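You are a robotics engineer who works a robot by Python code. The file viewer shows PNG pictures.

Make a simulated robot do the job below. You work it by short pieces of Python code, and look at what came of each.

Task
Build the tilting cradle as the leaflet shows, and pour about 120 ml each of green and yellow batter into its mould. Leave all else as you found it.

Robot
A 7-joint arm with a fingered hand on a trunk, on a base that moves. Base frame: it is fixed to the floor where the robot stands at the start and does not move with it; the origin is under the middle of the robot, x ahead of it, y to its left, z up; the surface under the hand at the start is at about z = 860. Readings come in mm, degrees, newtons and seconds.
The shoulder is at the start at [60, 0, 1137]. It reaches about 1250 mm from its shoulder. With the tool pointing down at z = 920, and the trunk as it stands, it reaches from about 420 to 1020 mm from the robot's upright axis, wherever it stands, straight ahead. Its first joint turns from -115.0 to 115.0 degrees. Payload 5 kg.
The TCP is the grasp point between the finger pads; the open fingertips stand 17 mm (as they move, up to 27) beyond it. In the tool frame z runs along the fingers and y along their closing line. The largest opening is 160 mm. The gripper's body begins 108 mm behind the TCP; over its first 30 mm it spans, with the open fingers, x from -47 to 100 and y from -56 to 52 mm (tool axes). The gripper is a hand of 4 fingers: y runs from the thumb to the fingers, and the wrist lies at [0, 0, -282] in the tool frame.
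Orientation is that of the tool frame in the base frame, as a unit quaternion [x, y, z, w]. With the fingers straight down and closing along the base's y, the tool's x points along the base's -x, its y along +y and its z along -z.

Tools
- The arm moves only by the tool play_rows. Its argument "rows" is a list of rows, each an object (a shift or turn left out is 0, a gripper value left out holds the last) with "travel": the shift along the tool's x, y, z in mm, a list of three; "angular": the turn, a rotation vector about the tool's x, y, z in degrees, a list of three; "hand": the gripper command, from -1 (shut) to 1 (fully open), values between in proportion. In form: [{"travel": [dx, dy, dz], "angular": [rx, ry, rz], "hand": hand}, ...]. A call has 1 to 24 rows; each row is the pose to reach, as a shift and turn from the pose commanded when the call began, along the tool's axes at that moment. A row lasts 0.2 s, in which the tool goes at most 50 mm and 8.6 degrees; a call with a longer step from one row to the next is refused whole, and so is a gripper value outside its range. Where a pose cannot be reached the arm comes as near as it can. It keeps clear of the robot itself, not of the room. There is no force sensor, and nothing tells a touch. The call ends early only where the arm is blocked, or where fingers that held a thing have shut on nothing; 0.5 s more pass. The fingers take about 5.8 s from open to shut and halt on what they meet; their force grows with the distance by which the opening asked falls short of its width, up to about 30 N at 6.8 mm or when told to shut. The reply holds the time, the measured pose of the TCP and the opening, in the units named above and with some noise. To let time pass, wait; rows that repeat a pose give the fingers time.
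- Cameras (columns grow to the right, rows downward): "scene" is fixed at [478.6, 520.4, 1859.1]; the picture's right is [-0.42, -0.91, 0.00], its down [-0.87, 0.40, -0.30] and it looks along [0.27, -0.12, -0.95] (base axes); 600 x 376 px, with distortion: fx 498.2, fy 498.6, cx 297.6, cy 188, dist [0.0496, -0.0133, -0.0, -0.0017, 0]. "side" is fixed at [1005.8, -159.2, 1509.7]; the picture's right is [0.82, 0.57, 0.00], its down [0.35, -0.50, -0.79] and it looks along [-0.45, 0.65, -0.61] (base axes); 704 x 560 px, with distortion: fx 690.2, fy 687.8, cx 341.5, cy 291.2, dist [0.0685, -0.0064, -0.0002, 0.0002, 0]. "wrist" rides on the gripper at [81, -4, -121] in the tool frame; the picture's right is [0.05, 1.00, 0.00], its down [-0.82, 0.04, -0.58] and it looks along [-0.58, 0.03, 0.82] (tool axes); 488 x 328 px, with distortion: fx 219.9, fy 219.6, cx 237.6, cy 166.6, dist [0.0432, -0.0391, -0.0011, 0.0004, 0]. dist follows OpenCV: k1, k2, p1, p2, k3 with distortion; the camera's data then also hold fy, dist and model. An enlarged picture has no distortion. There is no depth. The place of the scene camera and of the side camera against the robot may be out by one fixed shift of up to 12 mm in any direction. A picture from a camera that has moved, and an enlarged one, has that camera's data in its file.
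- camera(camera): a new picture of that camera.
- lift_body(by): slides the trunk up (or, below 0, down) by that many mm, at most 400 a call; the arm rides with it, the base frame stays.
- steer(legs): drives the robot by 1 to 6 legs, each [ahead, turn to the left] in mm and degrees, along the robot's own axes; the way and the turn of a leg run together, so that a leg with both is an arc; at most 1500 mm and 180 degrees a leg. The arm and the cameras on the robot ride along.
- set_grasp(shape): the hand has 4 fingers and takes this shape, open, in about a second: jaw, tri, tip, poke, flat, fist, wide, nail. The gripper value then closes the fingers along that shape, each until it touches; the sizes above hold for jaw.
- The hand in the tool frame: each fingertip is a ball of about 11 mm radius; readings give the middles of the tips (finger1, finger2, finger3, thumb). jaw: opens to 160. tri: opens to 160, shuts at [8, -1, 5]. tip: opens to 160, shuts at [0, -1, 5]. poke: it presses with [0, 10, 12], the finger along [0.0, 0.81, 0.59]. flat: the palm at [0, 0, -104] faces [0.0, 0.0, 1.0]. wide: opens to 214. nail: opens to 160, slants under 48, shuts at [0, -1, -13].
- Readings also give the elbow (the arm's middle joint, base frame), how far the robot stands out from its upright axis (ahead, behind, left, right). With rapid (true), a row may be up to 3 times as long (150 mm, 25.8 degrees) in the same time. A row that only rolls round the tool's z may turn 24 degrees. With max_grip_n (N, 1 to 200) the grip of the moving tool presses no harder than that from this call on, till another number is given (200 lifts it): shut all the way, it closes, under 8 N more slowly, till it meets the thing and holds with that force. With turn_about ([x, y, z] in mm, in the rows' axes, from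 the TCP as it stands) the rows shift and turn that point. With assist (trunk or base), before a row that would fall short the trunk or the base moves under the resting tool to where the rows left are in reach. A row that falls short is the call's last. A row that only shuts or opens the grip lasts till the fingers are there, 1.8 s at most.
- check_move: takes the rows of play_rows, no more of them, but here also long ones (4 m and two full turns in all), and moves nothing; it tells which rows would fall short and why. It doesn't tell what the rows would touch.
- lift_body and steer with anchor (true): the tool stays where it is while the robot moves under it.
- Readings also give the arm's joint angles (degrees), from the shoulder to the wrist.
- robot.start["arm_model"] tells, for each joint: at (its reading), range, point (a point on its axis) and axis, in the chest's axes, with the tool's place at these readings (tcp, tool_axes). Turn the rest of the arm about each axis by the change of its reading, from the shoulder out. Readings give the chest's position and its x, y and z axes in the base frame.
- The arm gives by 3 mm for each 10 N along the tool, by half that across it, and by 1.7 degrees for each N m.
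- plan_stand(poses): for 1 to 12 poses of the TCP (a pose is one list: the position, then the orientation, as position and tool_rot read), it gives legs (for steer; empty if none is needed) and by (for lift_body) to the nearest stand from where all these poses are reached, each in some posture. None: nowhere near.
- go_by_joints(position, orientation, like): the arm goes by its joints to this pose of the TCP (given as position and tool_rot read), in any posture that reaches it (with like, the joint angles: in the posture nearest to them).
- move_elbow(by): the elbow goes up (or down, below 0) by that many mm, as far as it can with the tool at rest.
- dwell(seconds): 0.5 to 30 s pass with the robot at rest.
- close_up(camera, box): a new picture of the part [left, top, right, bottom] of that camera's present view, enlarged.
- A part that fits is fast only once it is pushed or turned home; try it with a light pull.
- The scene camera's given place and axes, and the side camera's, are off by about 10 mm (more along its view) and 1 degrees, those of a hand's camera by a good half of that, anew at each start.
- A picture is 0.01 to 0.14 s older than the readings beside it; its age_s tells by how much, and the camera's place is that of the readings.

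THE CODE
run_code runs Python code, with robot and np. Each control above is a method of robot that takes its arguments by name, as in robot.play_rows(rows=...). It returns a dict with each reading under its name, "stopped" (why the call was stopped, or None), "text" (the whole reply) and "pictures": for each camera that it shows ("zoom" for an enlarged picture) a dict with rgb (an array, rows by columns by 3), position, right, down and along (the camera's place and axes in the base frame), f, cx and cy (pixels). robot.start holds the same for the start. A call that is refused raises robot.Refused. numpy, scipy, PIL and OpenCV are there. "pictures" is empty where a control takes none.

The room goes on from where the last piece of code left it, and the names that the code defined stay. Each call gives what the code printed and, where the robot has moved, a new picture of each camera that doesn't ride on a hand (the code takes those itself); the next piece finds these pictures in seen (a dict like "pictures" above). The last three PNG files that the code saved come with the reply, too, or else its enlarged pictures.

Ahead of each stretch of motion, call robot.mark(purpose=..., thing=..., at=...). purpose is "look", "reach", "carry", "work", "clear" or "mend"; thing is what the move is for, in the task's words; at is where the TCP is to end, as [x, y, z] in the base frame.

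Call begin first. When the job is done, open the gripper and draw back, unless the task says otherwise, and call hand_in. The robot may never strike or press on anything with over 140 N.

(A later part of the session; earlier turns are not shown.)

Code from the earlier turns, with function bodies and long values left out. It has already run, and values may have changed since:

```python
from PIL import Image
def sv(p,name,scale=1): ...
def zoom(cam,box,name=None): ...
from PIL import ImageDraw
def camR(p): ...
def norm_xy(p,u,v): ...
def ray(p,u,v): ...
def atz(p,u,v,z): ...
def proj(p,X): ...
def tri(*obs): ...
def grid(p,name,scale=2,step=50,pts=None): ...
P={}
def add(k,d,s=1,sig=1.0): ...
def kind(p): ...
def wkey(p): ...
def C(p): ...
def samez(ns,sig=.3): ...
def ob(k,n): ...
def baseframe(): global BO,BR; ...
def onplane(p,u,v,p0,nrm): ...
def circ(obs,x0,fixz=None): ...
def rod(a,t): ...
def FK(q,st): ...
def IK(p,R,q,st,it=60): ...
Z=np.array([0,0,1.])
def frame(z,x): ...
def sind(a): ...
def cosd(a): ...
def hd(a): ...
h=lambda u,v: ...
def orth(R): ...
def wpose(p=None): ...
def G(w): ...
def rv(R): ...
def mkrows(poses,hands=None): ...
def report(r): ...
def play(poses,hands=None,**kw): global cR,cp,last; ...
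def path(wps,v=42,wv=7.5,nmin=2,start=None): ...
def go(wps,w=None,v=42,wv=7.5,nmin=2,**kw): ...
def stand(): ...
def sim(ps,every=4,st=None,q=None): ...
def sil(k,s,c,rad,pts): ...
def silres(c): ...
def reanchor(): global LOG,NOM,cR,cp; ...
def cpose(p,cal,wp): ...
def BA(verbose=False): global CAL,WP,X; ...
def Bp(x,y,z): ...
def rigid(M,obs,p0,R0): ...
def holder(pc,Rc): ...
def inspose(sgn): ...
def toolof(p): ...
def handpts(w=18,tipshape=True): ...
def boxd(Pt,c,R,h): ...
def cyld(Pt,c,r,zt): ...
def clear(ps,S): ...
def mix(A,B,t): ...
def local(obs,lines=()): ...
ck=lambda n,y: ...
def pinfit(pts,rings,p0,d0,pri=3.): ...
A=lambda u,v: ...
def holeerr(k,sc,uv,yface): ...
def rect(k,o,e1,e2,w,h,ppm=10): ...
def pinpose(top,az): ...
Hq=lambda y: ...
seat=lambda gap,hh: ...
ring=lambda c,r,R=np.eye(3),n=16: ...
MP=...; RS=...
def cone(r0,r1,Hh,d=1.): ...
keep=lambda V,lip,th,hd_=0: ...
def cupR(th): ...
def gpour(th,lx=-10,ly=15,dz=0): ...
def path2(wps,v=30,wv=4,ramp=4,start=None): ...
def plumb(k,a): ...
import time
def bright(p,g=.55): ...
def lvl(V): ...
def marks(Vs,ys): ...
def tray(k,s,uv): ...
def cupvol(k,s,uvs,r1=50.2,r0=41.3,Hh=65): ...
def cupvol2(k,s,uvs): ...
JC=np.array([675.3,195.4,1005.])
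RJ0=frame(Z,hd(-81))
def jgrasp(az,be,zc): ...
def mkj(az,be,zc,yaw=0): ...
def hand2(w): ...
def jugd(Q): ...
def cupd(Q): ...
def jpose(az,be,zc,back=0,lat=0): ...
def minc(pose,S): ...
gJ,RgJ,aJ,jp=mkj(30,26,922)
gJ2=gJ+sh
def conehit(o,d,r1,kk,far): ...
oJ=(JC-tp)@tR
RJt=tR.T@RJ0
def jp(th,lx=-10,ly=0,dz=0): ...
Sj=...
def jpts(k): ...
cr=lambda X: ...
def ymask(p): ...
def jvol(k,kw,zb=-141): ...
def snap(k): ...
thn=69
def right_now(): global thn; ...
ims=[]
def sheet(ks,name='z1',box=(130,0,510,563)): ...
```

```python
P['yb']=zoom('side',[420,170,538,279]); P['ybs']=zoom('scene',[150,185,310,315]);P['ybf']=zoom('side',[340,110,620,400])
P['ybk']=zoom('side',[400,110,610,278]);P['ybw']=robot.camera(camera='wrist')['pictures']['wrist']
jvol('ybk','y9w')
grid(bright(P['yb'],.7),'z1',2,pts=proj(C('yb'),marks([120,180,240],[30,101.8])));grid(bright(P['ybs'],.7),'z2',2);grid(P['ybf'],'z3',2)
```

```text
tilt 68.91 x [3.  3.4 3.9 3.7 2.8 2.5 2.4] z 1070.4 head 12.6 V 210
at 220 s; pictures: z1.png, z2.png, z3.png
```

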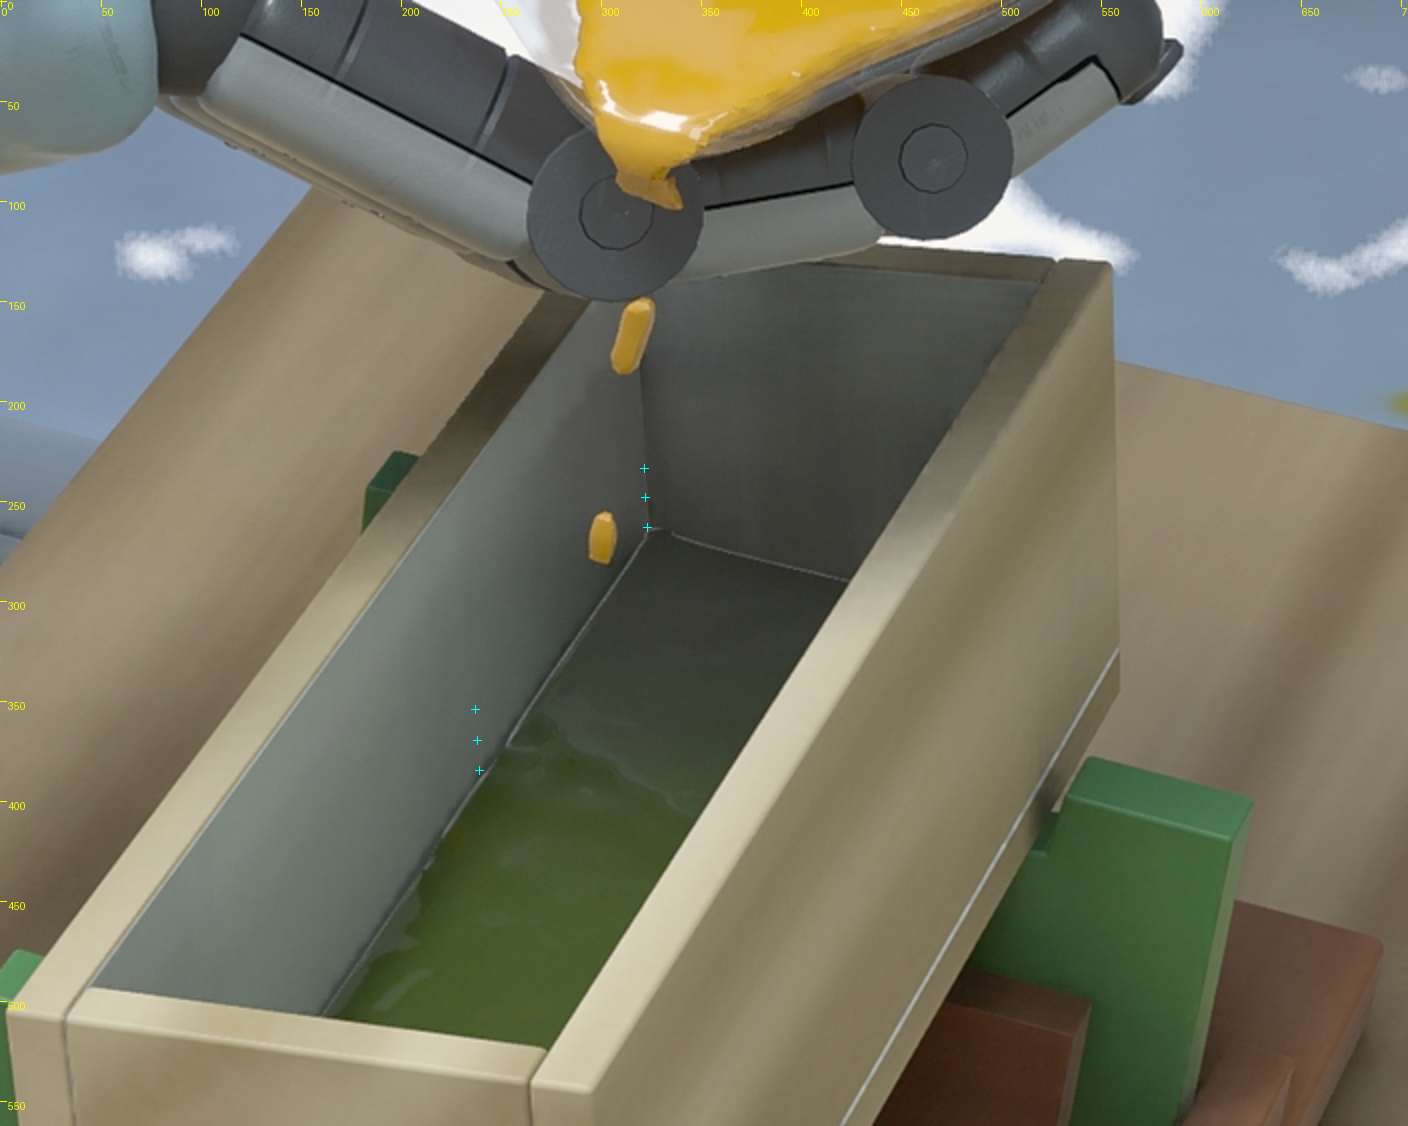

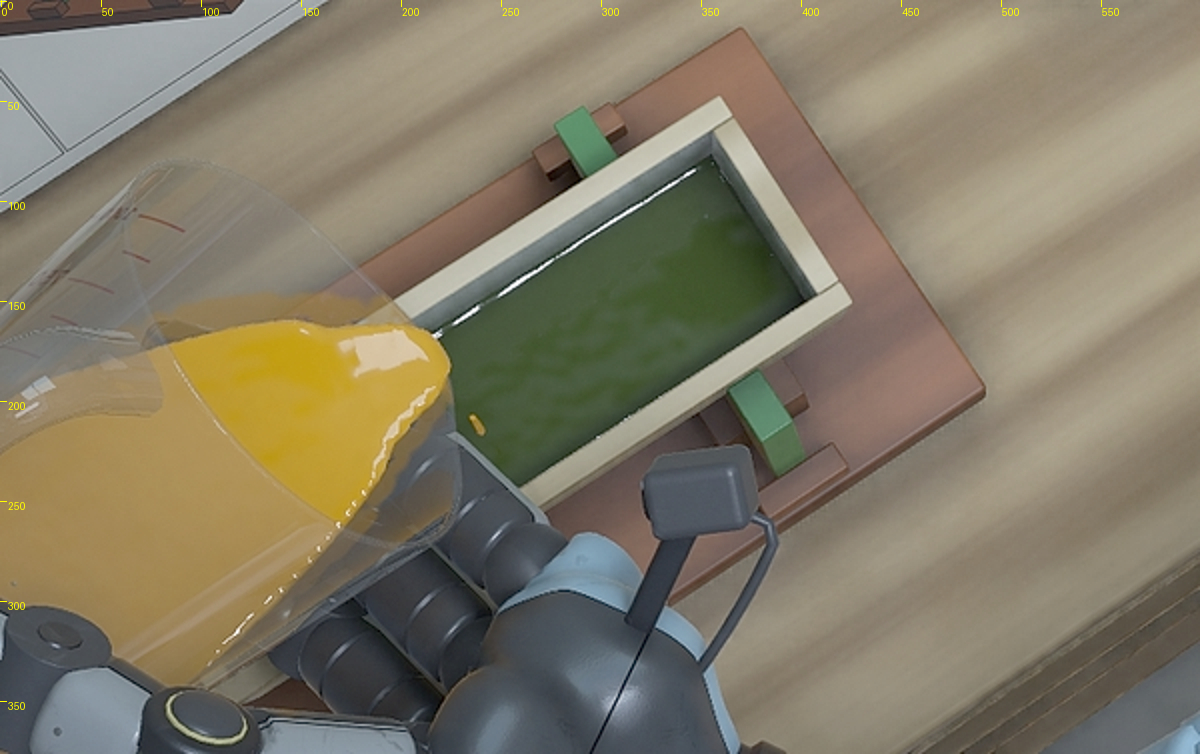

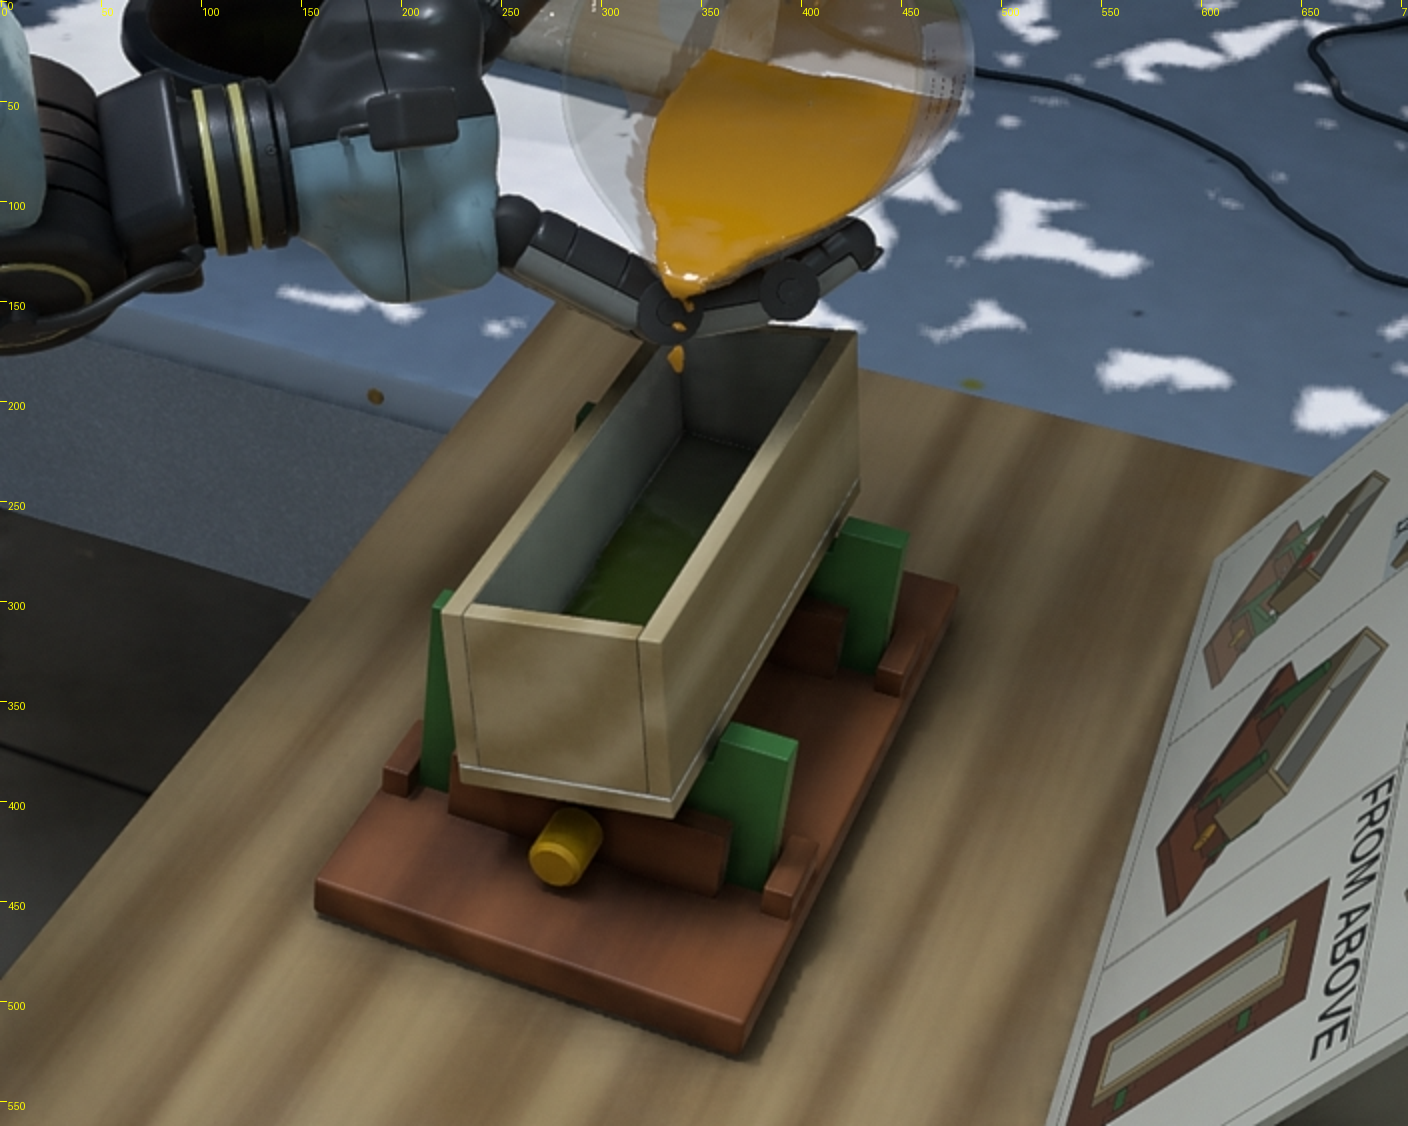

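```python
from scipy.ndimage import map_coordinates,gaussian_filter1d
def mvol(k,lo=90,hi=290):
    g=P[k]['rgb'].astype(float);c=C(k);Vs=np.arange(lo,hi,1.);ys=np.arange(45,92,2.)
    uv=proj(c,marks(Vs,ys));b=map_coordinates(g[...,2],[uv[:,1],uv[:,0]],order=1).reshape(len(Vs),-1).mean(1)
    d=gaussian_filter1d(b,2,order=1);V=Vs[d.argmax()]
    q=proj(c,np.array([MP+RS@[x,y,-60.3+lvl(V)-(x+29.8)*.176] for x in range(-20,-6,2) for y in range(-24,-8,2)])).round().astype(int)
    ok=(q[:,1]<g.shape[0]);col=g[q[ok,1],q[ok,0]].mean(0)
    print(k,'mould',V,'col',col.round(0),'r/g %.3f'%(col[0]/col[1]));return V
thn=70.5;play([jp(t,dz=6) for t in (69.3,69.7,70.1,70.4,70.5)])
P['ycw']=robot.camera(camera='wrist')['pictures']['wrist']
ims=[]
for i in range(4):
    k='yc%d'%i;P[k]=zoom('side',[400,110,610,278]);V,U=jvol(k,'ycw');mvol(k);ims.append(k)
    time.sleep(.5)
for k in ('y4','y8','ya0','ya3','ya5','ybk'): mvol(k)
sheet(ims)
```

```text
t 224.2 stop None cmd [ 670.78  693.75 1092.84] read-cmd [ 0.92 -1.05 -1.44] [ 0.04 -0.04 -0.11] cam-cmd [ 0.4  -0.43  0.45] [-0.17 -0.06 -0.17]
  w 97.4 tips [[29.2, 60.1, 5.9], [-0.1, 61.3, 6.2], [-31.1, 59.1, 6.4], [0.0, -65.3, 3.8]] q [30.5, 54.5, 37.1, 107.4, -0.6, -75.6, 123.3] chest z 1136.5
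tilt 70.47 x [6.8 6.7 6.7 6.8 6.7 6.3 6.4] z 1069.4 head 13.2 V 189
yc0 mould 174.0 col [109.  95.  10.] r/g 1.149
tilt 70.47 x [6.8 7.5 7.5 7.2 7.  6.7 6.4] z 1069.1 head 12.9 V 186
yc1 mould 176.0 col [108.  95.  10.] r/g 1.138
tilt 70.47 x [7.4 7.5 7.7 7.3 7.  7.  6.9] z 1068.8 head 12.7 V 182
yc2 mould 174.0 col [112.  97.  10.] r/g 1.149
tilt 70.47 x [7.4 7.6 7.6 7.3 7.3 7.3 7.5] z 1068.8 head 12.6 V 182
yc3 mould 174.0 col [114.  99.   9.] r/g 1.157
y4 mould 100.0 col [35. 48. 17.] r/g 0.732
y8 mould 99.0 col [35. 48. 17.] r/g 0.731
ya0 mould 99.0 col [35. 49. 17.] r/g 0.730
ya3 mould 99.0 col [36. 49. 17.] r/g 0.731
ya5 mould 99.0 col [35. 49. 17.] r/g 0.728
ybk mould 99.0 col [36. 49. 17.] r/g 0.732
at 227 s; pictures: scene, side, z1.png
```

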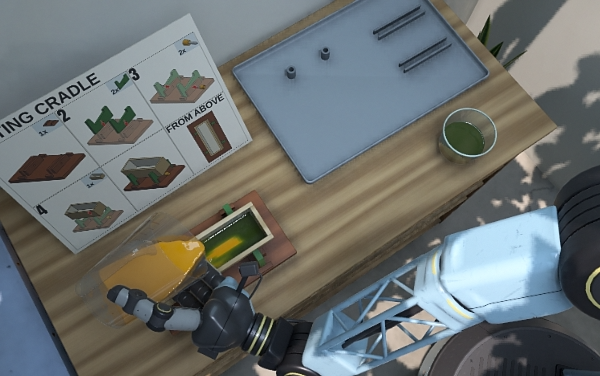

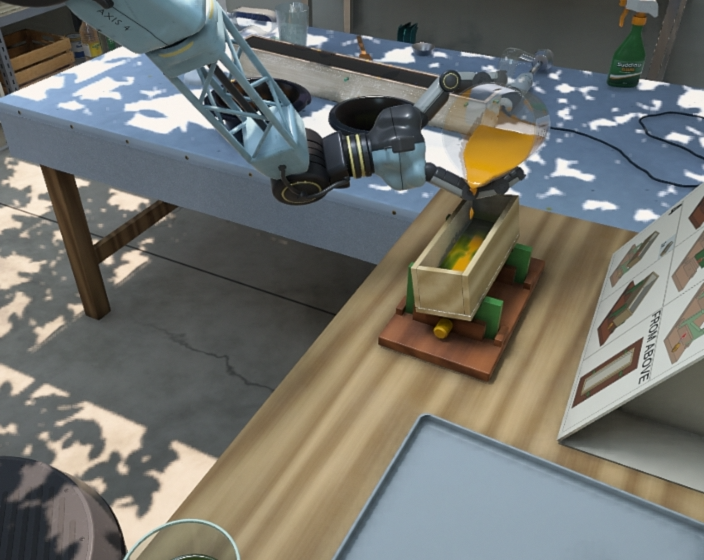

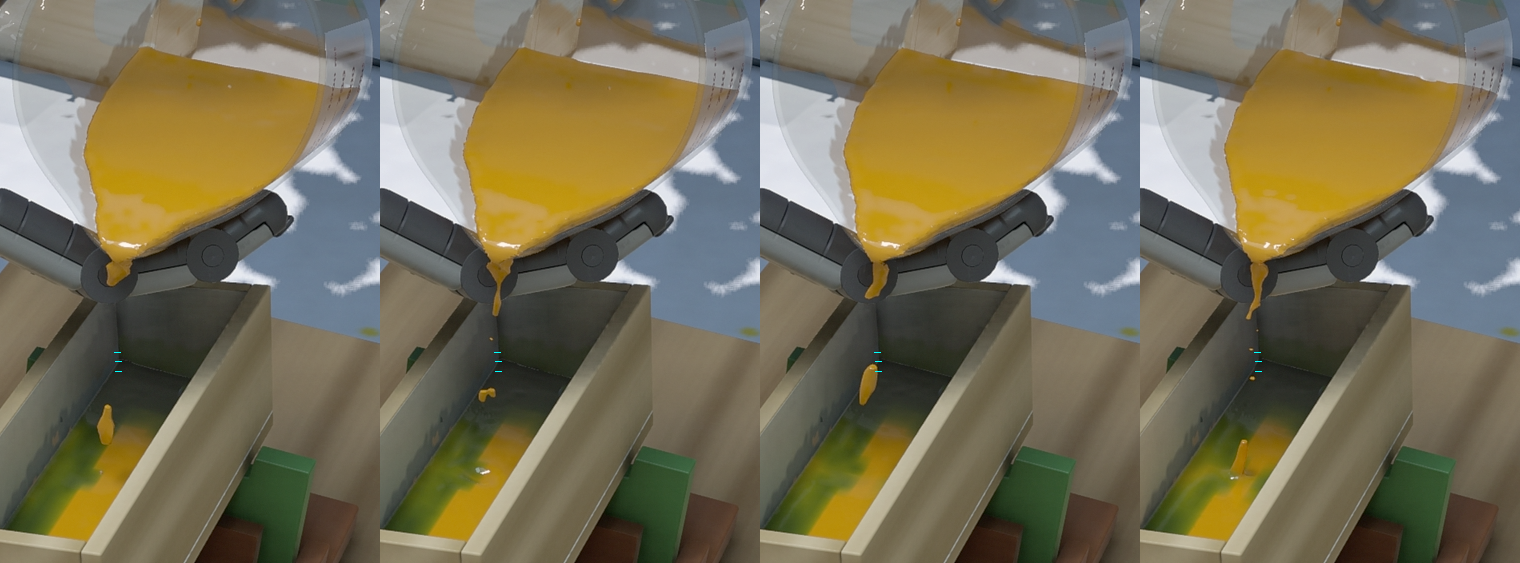

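```python
P['yd']=zoom('side',[400,110,610,278]);V,U=jvol('yd','ycw');kw='ycw';ims=['yd']
if V>170:
    thn=71.0;play([jp(t,dz=6) for t in (70.7,70.9,71.0)])
    P['ydw']=robot.camera(camera='wrist')['pictures']['wrist'];kw='ydw'
for i in range(14):
    k='yd%d'%i;P[k]=zoom('side',[400,110,610,278]);V,U=jvol(k,kw);ims.append(k)
    if V<=164.5:
        tt=[thn-x for x in (1,3,5.5,8,10.5,13,15.5,18,20,21.7,22.7)]+[48]
        play([jp(t,dz=float(np.interp(t,[48,58],[8,6]))) for t in tt]);thn=48;break
    time.sleep(.2)
P['ye']=zoom('side',[400,110,610,278]);P['yew']=robot.camera(camera='wrist')['pictures']['wrist'];jvol('ye','yew')
for k in ims+['ye']: mvol(k)
sheet(ims[-3:]+['ye'])
```

```text
tilt 70.47 x [8.3 9.2 9.3 8.6 8.  7.8 8.4] z 1067.7 head 11.6 V 170
t 230.7 stop None cmd [ 670.83  693.42 1092.92] read-cmd [ 2.37 -0.62  0.78] [ 0.09  0.28 -0.05] cam-cmd [ 2.34 -1.06  0.53] [-0.02  0.14 -0.16]
  w 96.8 tips [[29.2, 60.1, 5.9], [-0.1, 61.3, 6.2], [-31.1, 59.1, 6.4], [0.0, -65.3, 3.8]] q [30.6, 54.6, 37.4, 107.3, -0.6, -75.8, 123.8] chest z 1136.6
tilt 71.15 x [8.2 7.7 7.5 8.4 8.4 7.9 7.3] z 1069.2 head 13.8 V 184
tilt 71.15 x [8.2 8.  7.8 7.8 7.3 8.3 7.7] z 1069.4 head 14.0 V 186
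tilt 71.15 x [8.2 8.1 8.  8.2 8.5 8.5 8.5] z 1069.0 head 13.6 V 182
tilt 71.15 x [8.5 8.2 8.2 8.4 8.6 8.6 8.6] z 1068.8 head 13.4 V 180
tilt 71.15 x [8.2 8.2 8.1 8.5 8.7 8.7 8.7] z 1068.7 head 13.3 V 179
tilt 71.15 x [8.7 8.3 8.4 8.7 8.6 8.8 8.8] z 1068.6 head 13.2 V 177
tilt 71.15 x [8.9 8.7 8.4 8.8 8.9 9.  8.8] z 1068.4 head 13.1 V 175
tilt 71.15 x [9.  8.6 8.6 8.8 9.1 9.  8.9] z 1068.3 head 13.0 V 174
tilt 71.15 x [9.1 8.9 8.6 9.  9.1 9.  8.8] z 1068.2 head 12.9 V 173
tilt 71.15 x [9.5 8.9 8.5 8.9 8.9 9.  8.9] z 1068.3 head 12.9 V 174
tilt 71.15 x [9.5 9.  8.5 9.  9.  9.1 9. ] z 1068.2 head 12.8 V 173
tilt 71.15 x [9.7 8.9 8.4 9.1 9.3 9.1 9.1] z 1068.1 head 12.7 V 171
tilt 71.15 x [ 9.8  9.5  8.7  8.9 10.4  9.1  8.9] z 1068.1 head 12.7 V 171
tilt 71.15 x [9.7 8.9 8.7 8.9 9.  8.9 9.1] z 1068.3 head 12.9 V 174
tilt 71.14 x [9.7 9.2 8.8 8.8 9.  9.2 8.9] z 1068.1 head 12.8 V 173
yd mould 192.0 col [118. 103.   9.] r/g 1.143
yd0 mould 191.0 col [124. 106.   8.] r/g 1.170
yd1 mould 191.0 col [124. 106.   8.] r/g 1.168
yd2 mould 191.0 col [123. 106.   8.] r/g 1.161
yd3 mould 189.0 col [122. 106.   8.] r/g 1.155
yd4 mould 188.0 col [120. 105.   8.] r/g 1.143
yd5 mould 189.0 col [117. 104.   9.] r/g 1.127
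yd6 mould 192.0 col [116. 104.  10.] r/g 1.118
yd7 mould 191.0 col [113. 102.   9.] r/g 1.101
yd8 mould 189.0 col [111. 101.  10.] r/g 1.093
yd9 mould 192.0 col [108. 100.  10.] r/g 1.072
yd10 mould 223.0 col [102.  98.  10.] r/g 1.047
yd11 mould 251.0 col [98. 96. 10.] r/g 1.019
yd12 mould 279.0 col [96. 95. 11.] r/g 1.006
yd13 mould 285.0 col [93. 94. 10.] r/g 0.994
ye mould 281.0 col [91. 93. 10.] r/g 0.985
at 236 s; pictures: scene, side, z1.png
```

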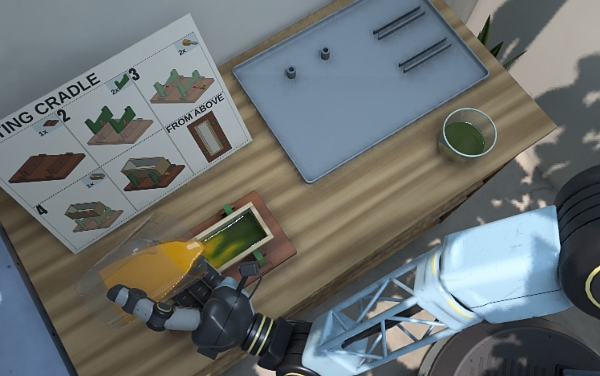

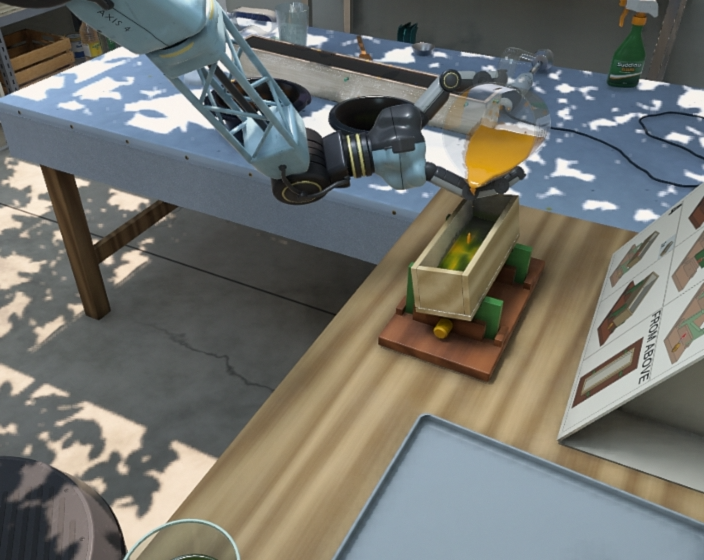

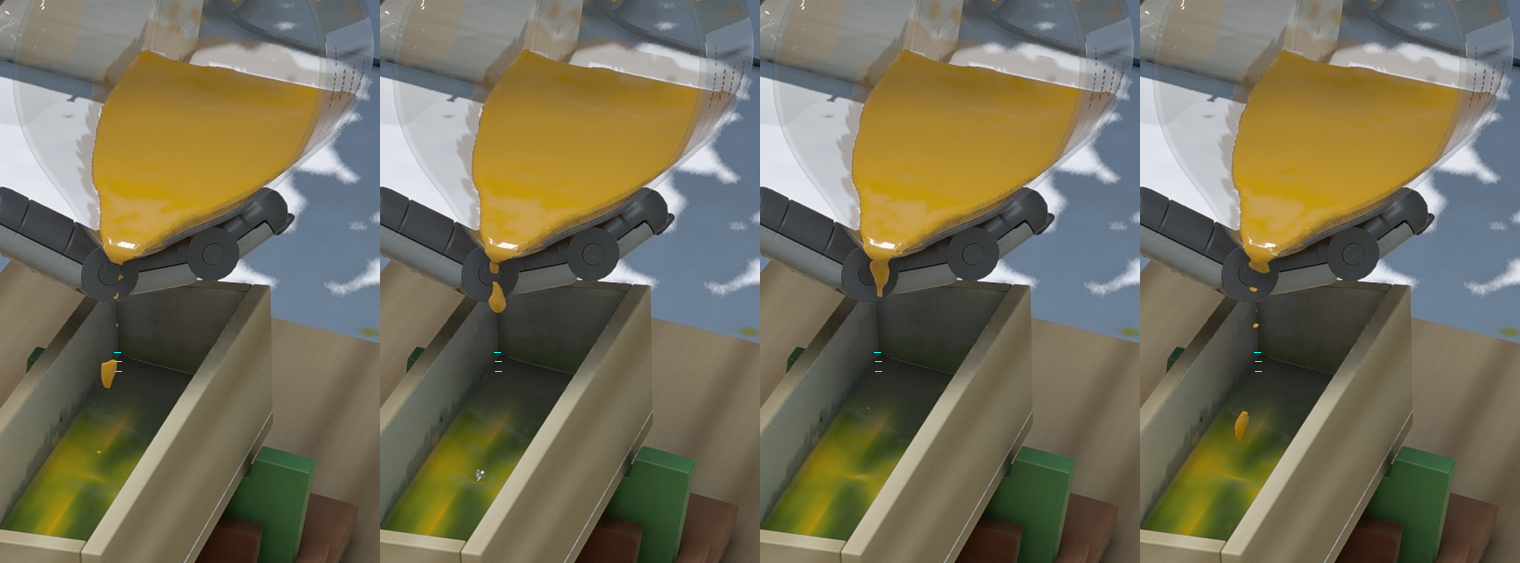

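```python
P['yf']=zoom('side',[420,185,538,279]);P['yfk']=zoom('side',[400,110,610,278])
jvol('yfk','yew');jvol('yfk','ydw')
grid(bright(P['yf'],.6),'z1',2,pts=proj(C('yf'),marks([120,180,240],[30,70,101.8])))
```

```text
tilt 71.14 x [10.1  9.9 10.3 10.4 10.  10.1 10.1] z 1067.0 head 11.7 V 161
tilt 71.15 x [10.2 10.1 10.4 10.6 10.1 10.2 10.2] z 1067.0 head 11.7 V 160
at 239 s; pictures: z1.png
```

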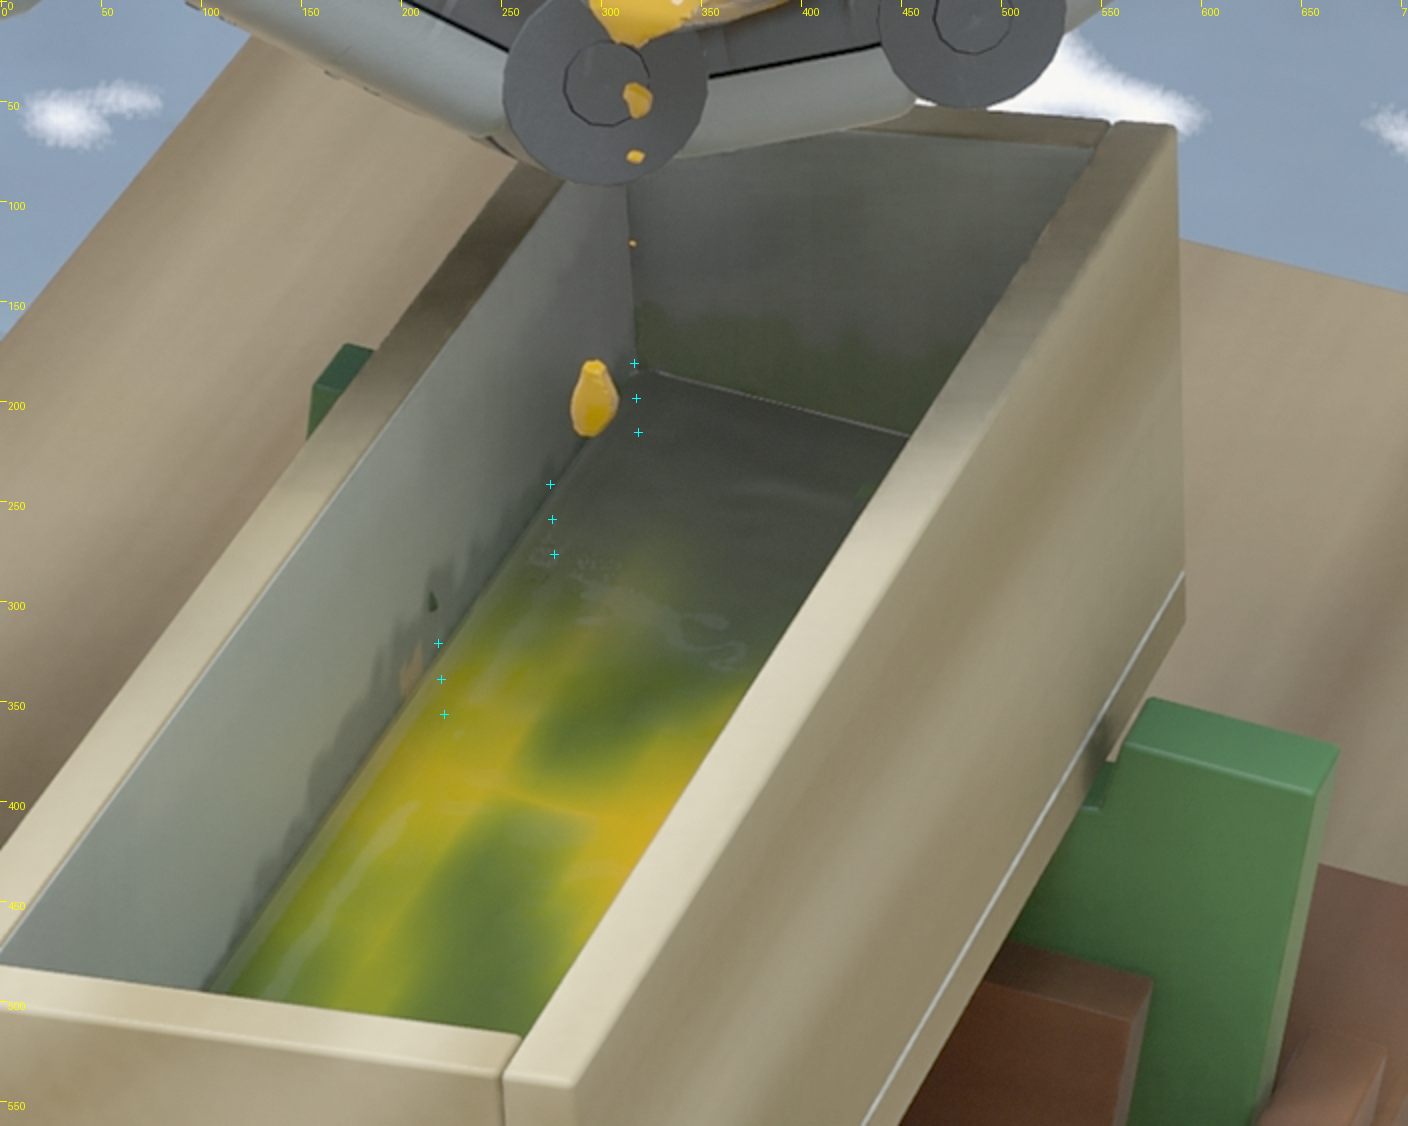

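```python
tt=[thn-x for x in (1.2,3.5,6.5,9.5,12.5,15.5,18.2,20.5,22.2)]+[48]
play([jp(t,dz=float(np.interp(t,[48,58],[8,6]))) for t in tt]);thn=48
time.sleep(1)
P['yg']=zoom('side',[420,185,538,279]);P['ygk']=zoom('side',[330,60,620,290]);P['ygw']=robot.camera(camera='wrist')['pictures']['wrist']
grid(bright(P['yg'],.6),'z1',2,pts=proj(C('yg'),marks([120,180,240],[30,70,101.8])));grid(bright(P['ygk'],.8),'z2',1);grid(P['ygw'],'z3',2)
```

```text
t 244.6 stop None cmd [ 669.88  700.48 1091.55] read-cmd [ 0.32 -1.38  0.45] [ 0.13  0.2  -0.03] cam-cmd [0.75 0.2  0.73] [-0.03  0.12  0.01]
  w 96.7 tips [[29.2, 60.1, 5.9], [-0.1, 61.3, 6.2], [-31.1, 59.1, 6.4], [0.0, -65.3, 3.8]] q [27.2, 46.5, 32.6, 108.2, 8.5, -59.8, 107.0] chest z 1136.5
at 246 s; pictures: scene, side, z1.png, z2.png, z3.png
```

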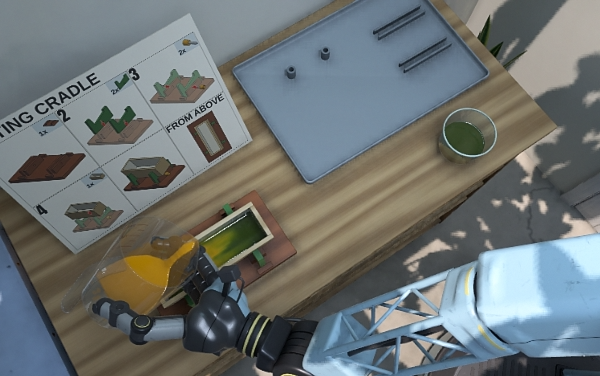

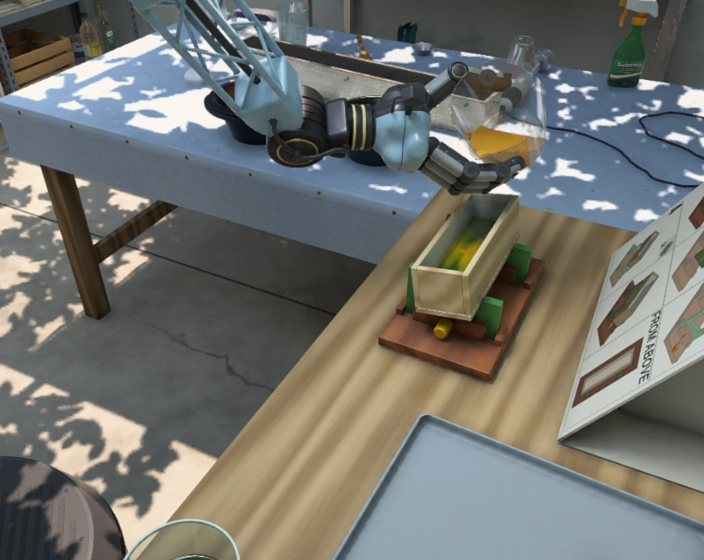

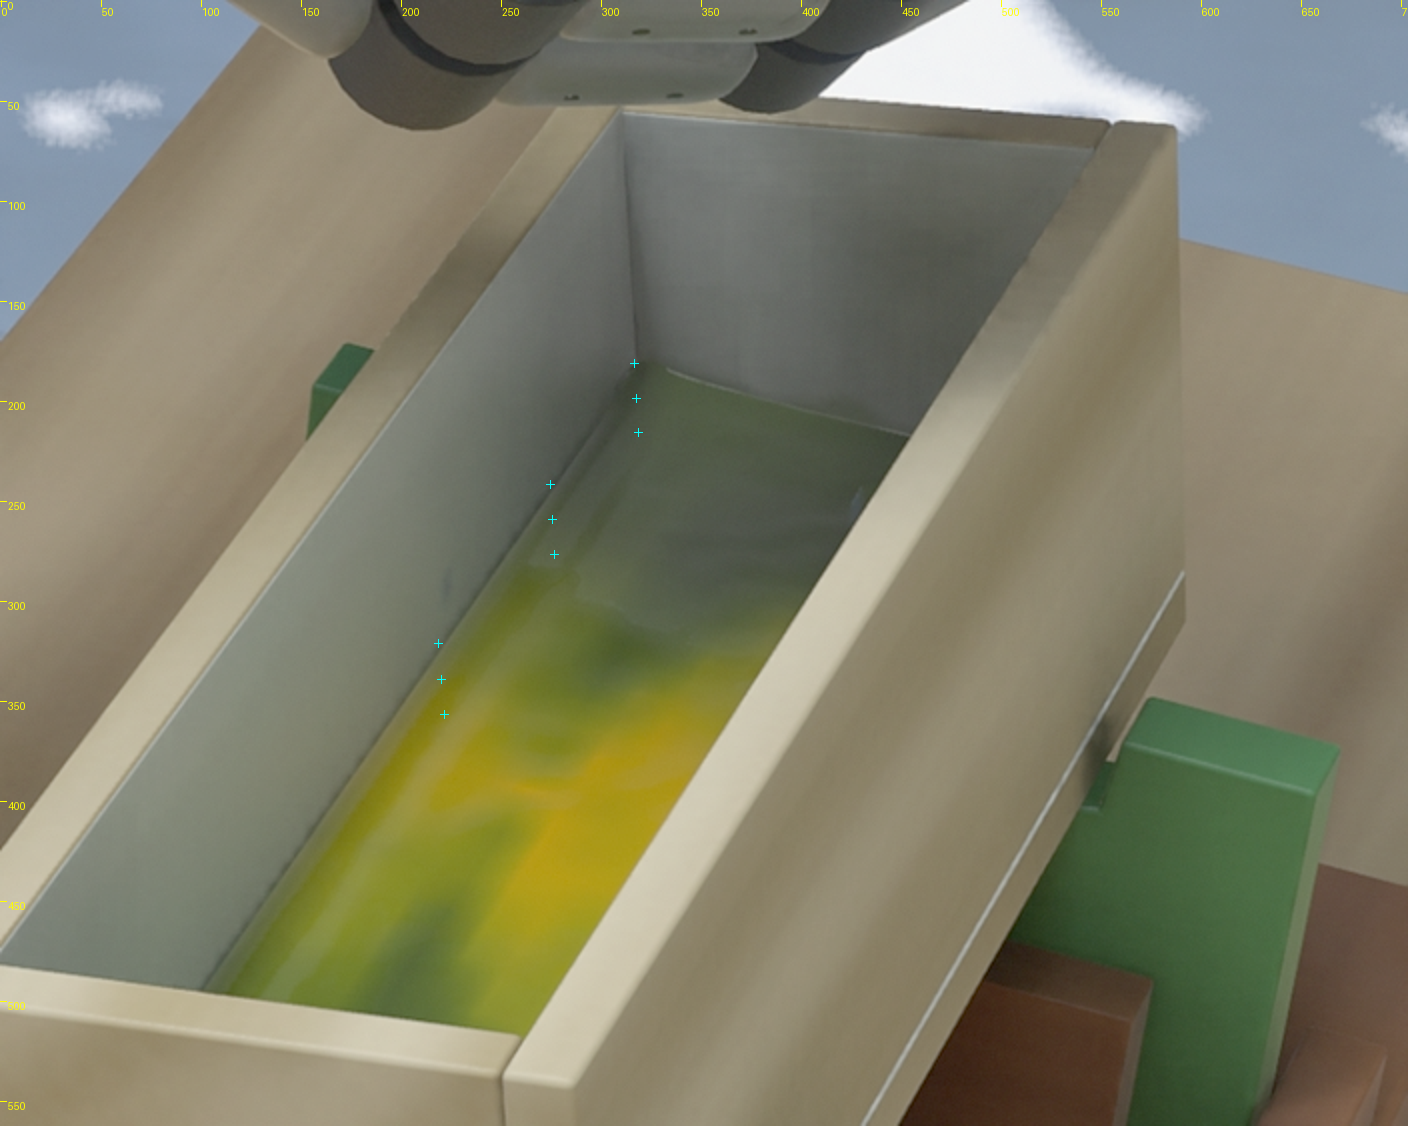

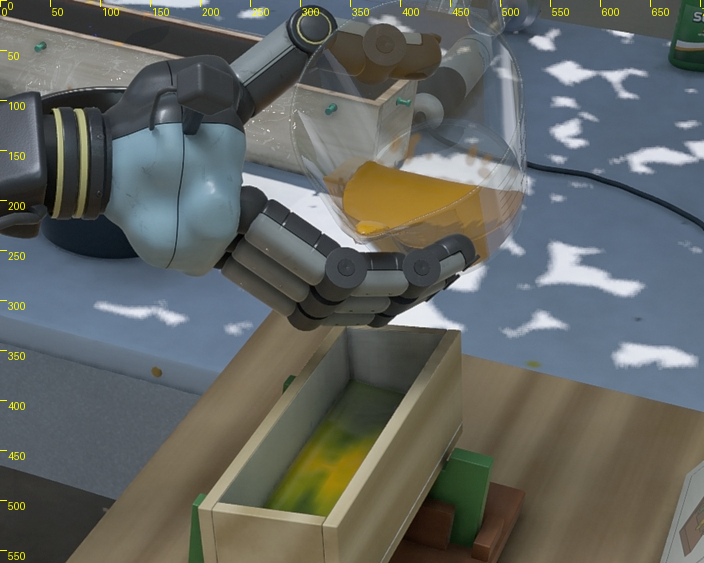

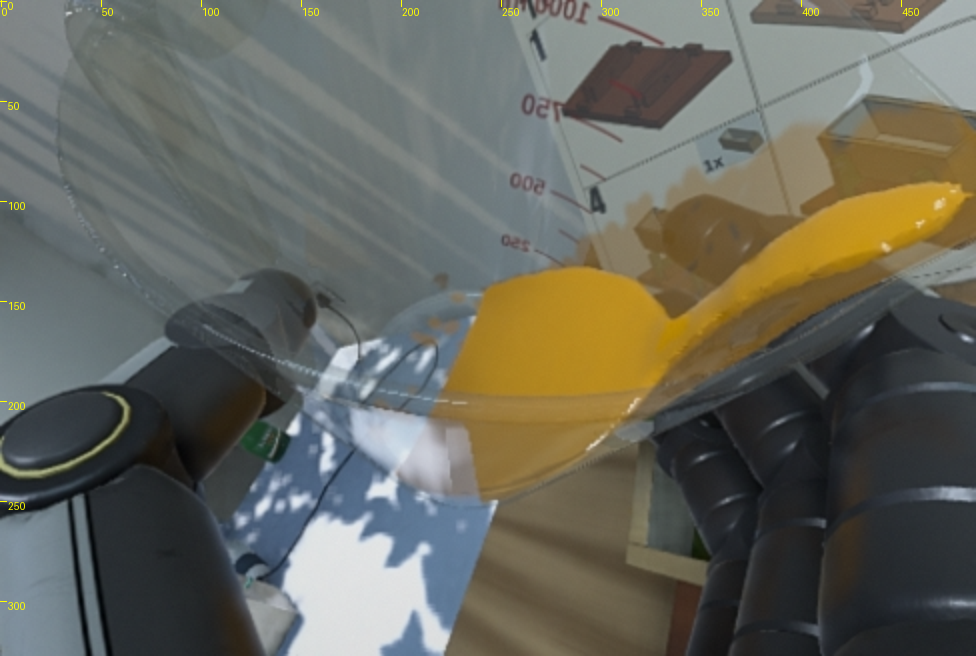

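```python
time.sleep(1)
P['yh']=zoom('side',[440,95,560,191]);V,U=jvol('yh','ygw');grid(bright(P['yh'],.8),'z1',1,pts=U)
P['yh2']=zoom('side',[420,185,538,279]);grid(bright(P['yh2'],.6),'z2',1,pts=proj(C('yh2'),marks([120,180,240],[30,70,101.8])))
psb=path2([jp(30,ly=-35,dz=12),jp(8,ly=-150,dz=16),(gJ2+[15,110,168],RgJ),(gJ2+[0,12,60],RgJ),(gJ2+[0,0,14],RgJ)],v=40,wv=5.5)
print(len(psb));clear(psb,hand2(98));print('jug');clear(psb,Sj)
print(robot.check_move(rows=mkrows(psb[:24]))['text'])
print(gJ2,RgJ,JC,RJ0); print('jug origin at gJ2',gJ2+RgJ@oJ,'axis',(RgJ@RJt)[:,2])
```

```text
tilt 48.16 x [-9.6 -9.5 -9.5 -9.4 -9.4 -9.5 -9.7] z 1062.6 head -33.8 V 136
22
   table (34, 21, [-30.0, 60.0, 6.0])
   ch2 (54, 0, [-30.0, 69.0, -16.0])
   mould (24, 0, [-30.0, 69.0, -16.0])
   cup (18, 21, [-30.0, 67.0, -42.0])
jug
   table (15, 21, [-51.0, 50.0, 31.0])
   ch1 (64, 7, [-59.0, 46.0, 13.0])
   ch2 (61, 3, [-59.0, 46.0, 13.0])
   mould (26, 1, [-51.0, 50.0, 31.0])
   cup (57, 21, [-21.0, 49.0, -6.0])
every row is in reach
fingertips at the last pose, as now bent (base frame): [[719.0, 151.0, 961.0], [708.0, 143.0, 934.0], [696.0, 138.0, 907.0], [644.0, 252.0, 935.0]]
[672.61 194.08 923.39] [[ 0.38  0.5   0.78]
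 [ 0.22 -0.87  0.45]
 [ 0.9   0.   -0.44]] [ 675.3  195.4 1005. ] [[ 0.16  0.99  0.  ]
 [-0.99  0.16  0.  ]
 [ 0.   -0.    1.  ]]
jug origin at gJ2 [ 676.38  196.08 1007.54] axis [ 0. -0.  1.]
at 246 s; pictures: scene, side, z1.png, z2.png
```

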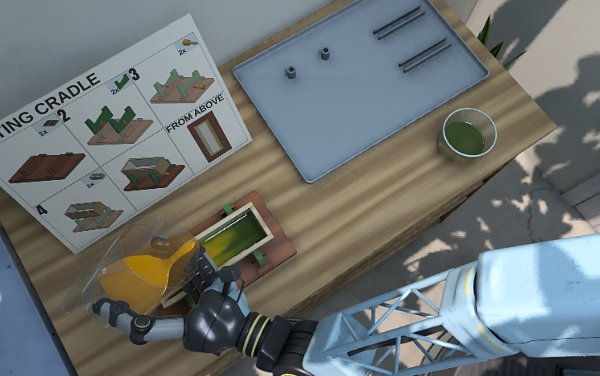

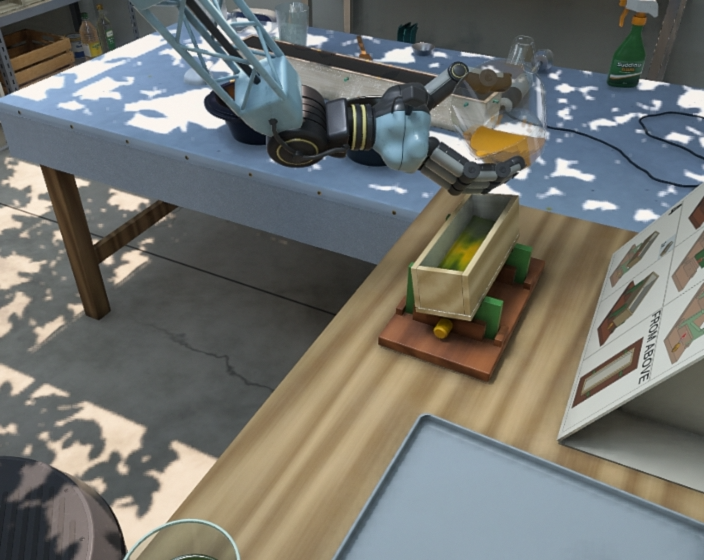

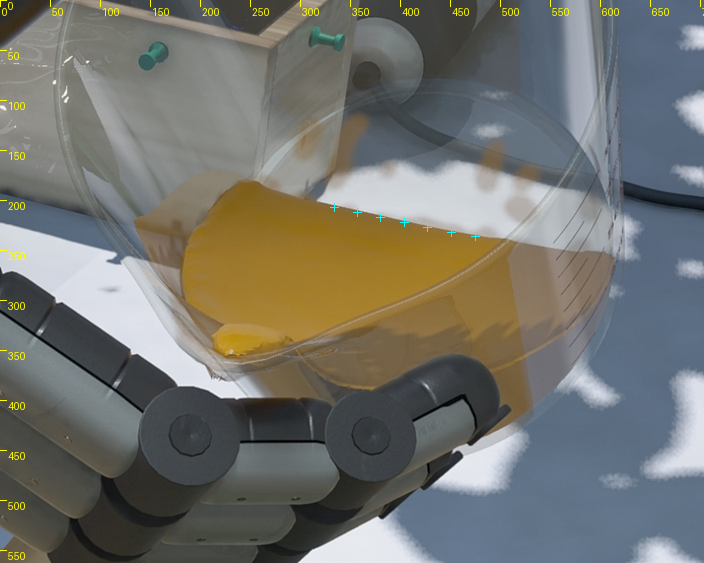

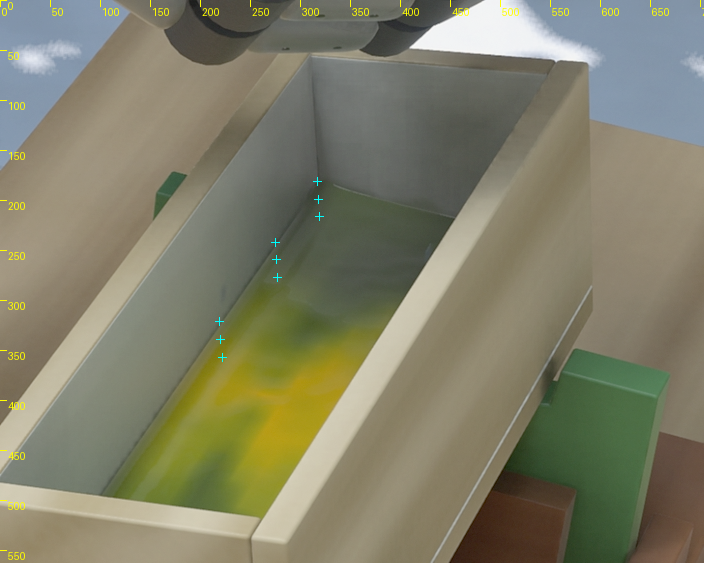

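```python
robot.mark(purpose='carry',thing='jug of yellow batter',at=[float(x) for x in gJ2])
psb=path2([jp(30,ly=-35,dz=12),jp(8,ly=-150,dz=16),(gJ2+[15,110,168],RgJ),(gJ2+[0,12,60],RgJ),(gJ2+[0,0,7],RgJ)],v=40.5,wv=5.6)
psb+=[(gJ2+[0,0,2.2],RgJ),(gJ2+[0,0,-1],RgJ)];print(len(psb));assert len(psb)<=24
play(psb)
P['yi']=zoom('side',[150,300,440,532]);P['yiw']=robot.camera(camera='wrist')['pictures']['wrist'];P['yis']=zoom('scene',[320,90,520,240])
t,R=toolof('yiw');print(t+R@oJ,(R@RJt)[:,2])
grid(bright(P['yi'],.8),'z1',2,pts=proj(C('yi'),np.r_[ring(JC,59.5),ring(JC-143*Z,49.5)]));grid(P['yis'],'z2',2,pts=proj(C('yis'),np.r_[ring(JC,59.5)]))
```

```text
24
t 250.6 stop None cmd [672.61 194.08 922.39] read-cmd [ 1.19 -0.98 -0.29] [ 0.06  0.06 -0.17] cam-cmd [ 1.33 -1.48  0.83] [-0.03  0.06 -0.23]
  w 96.4 tips [[29.2, 60.1, 5.9], [-0.1, 61.3, 6.2], [-30.1, 57.9, 6.1], [-0.1, -65.3, 4.6]] q [59.5, 39.0, 13.2, 137.8, -25.5, -56.7, 83.7] chest z 1136.6
[ 677.72  194.62 1007.37] [ 0. -0.  1.]
at 251 s; pictures: scene, side, z1.png, z2.png
```

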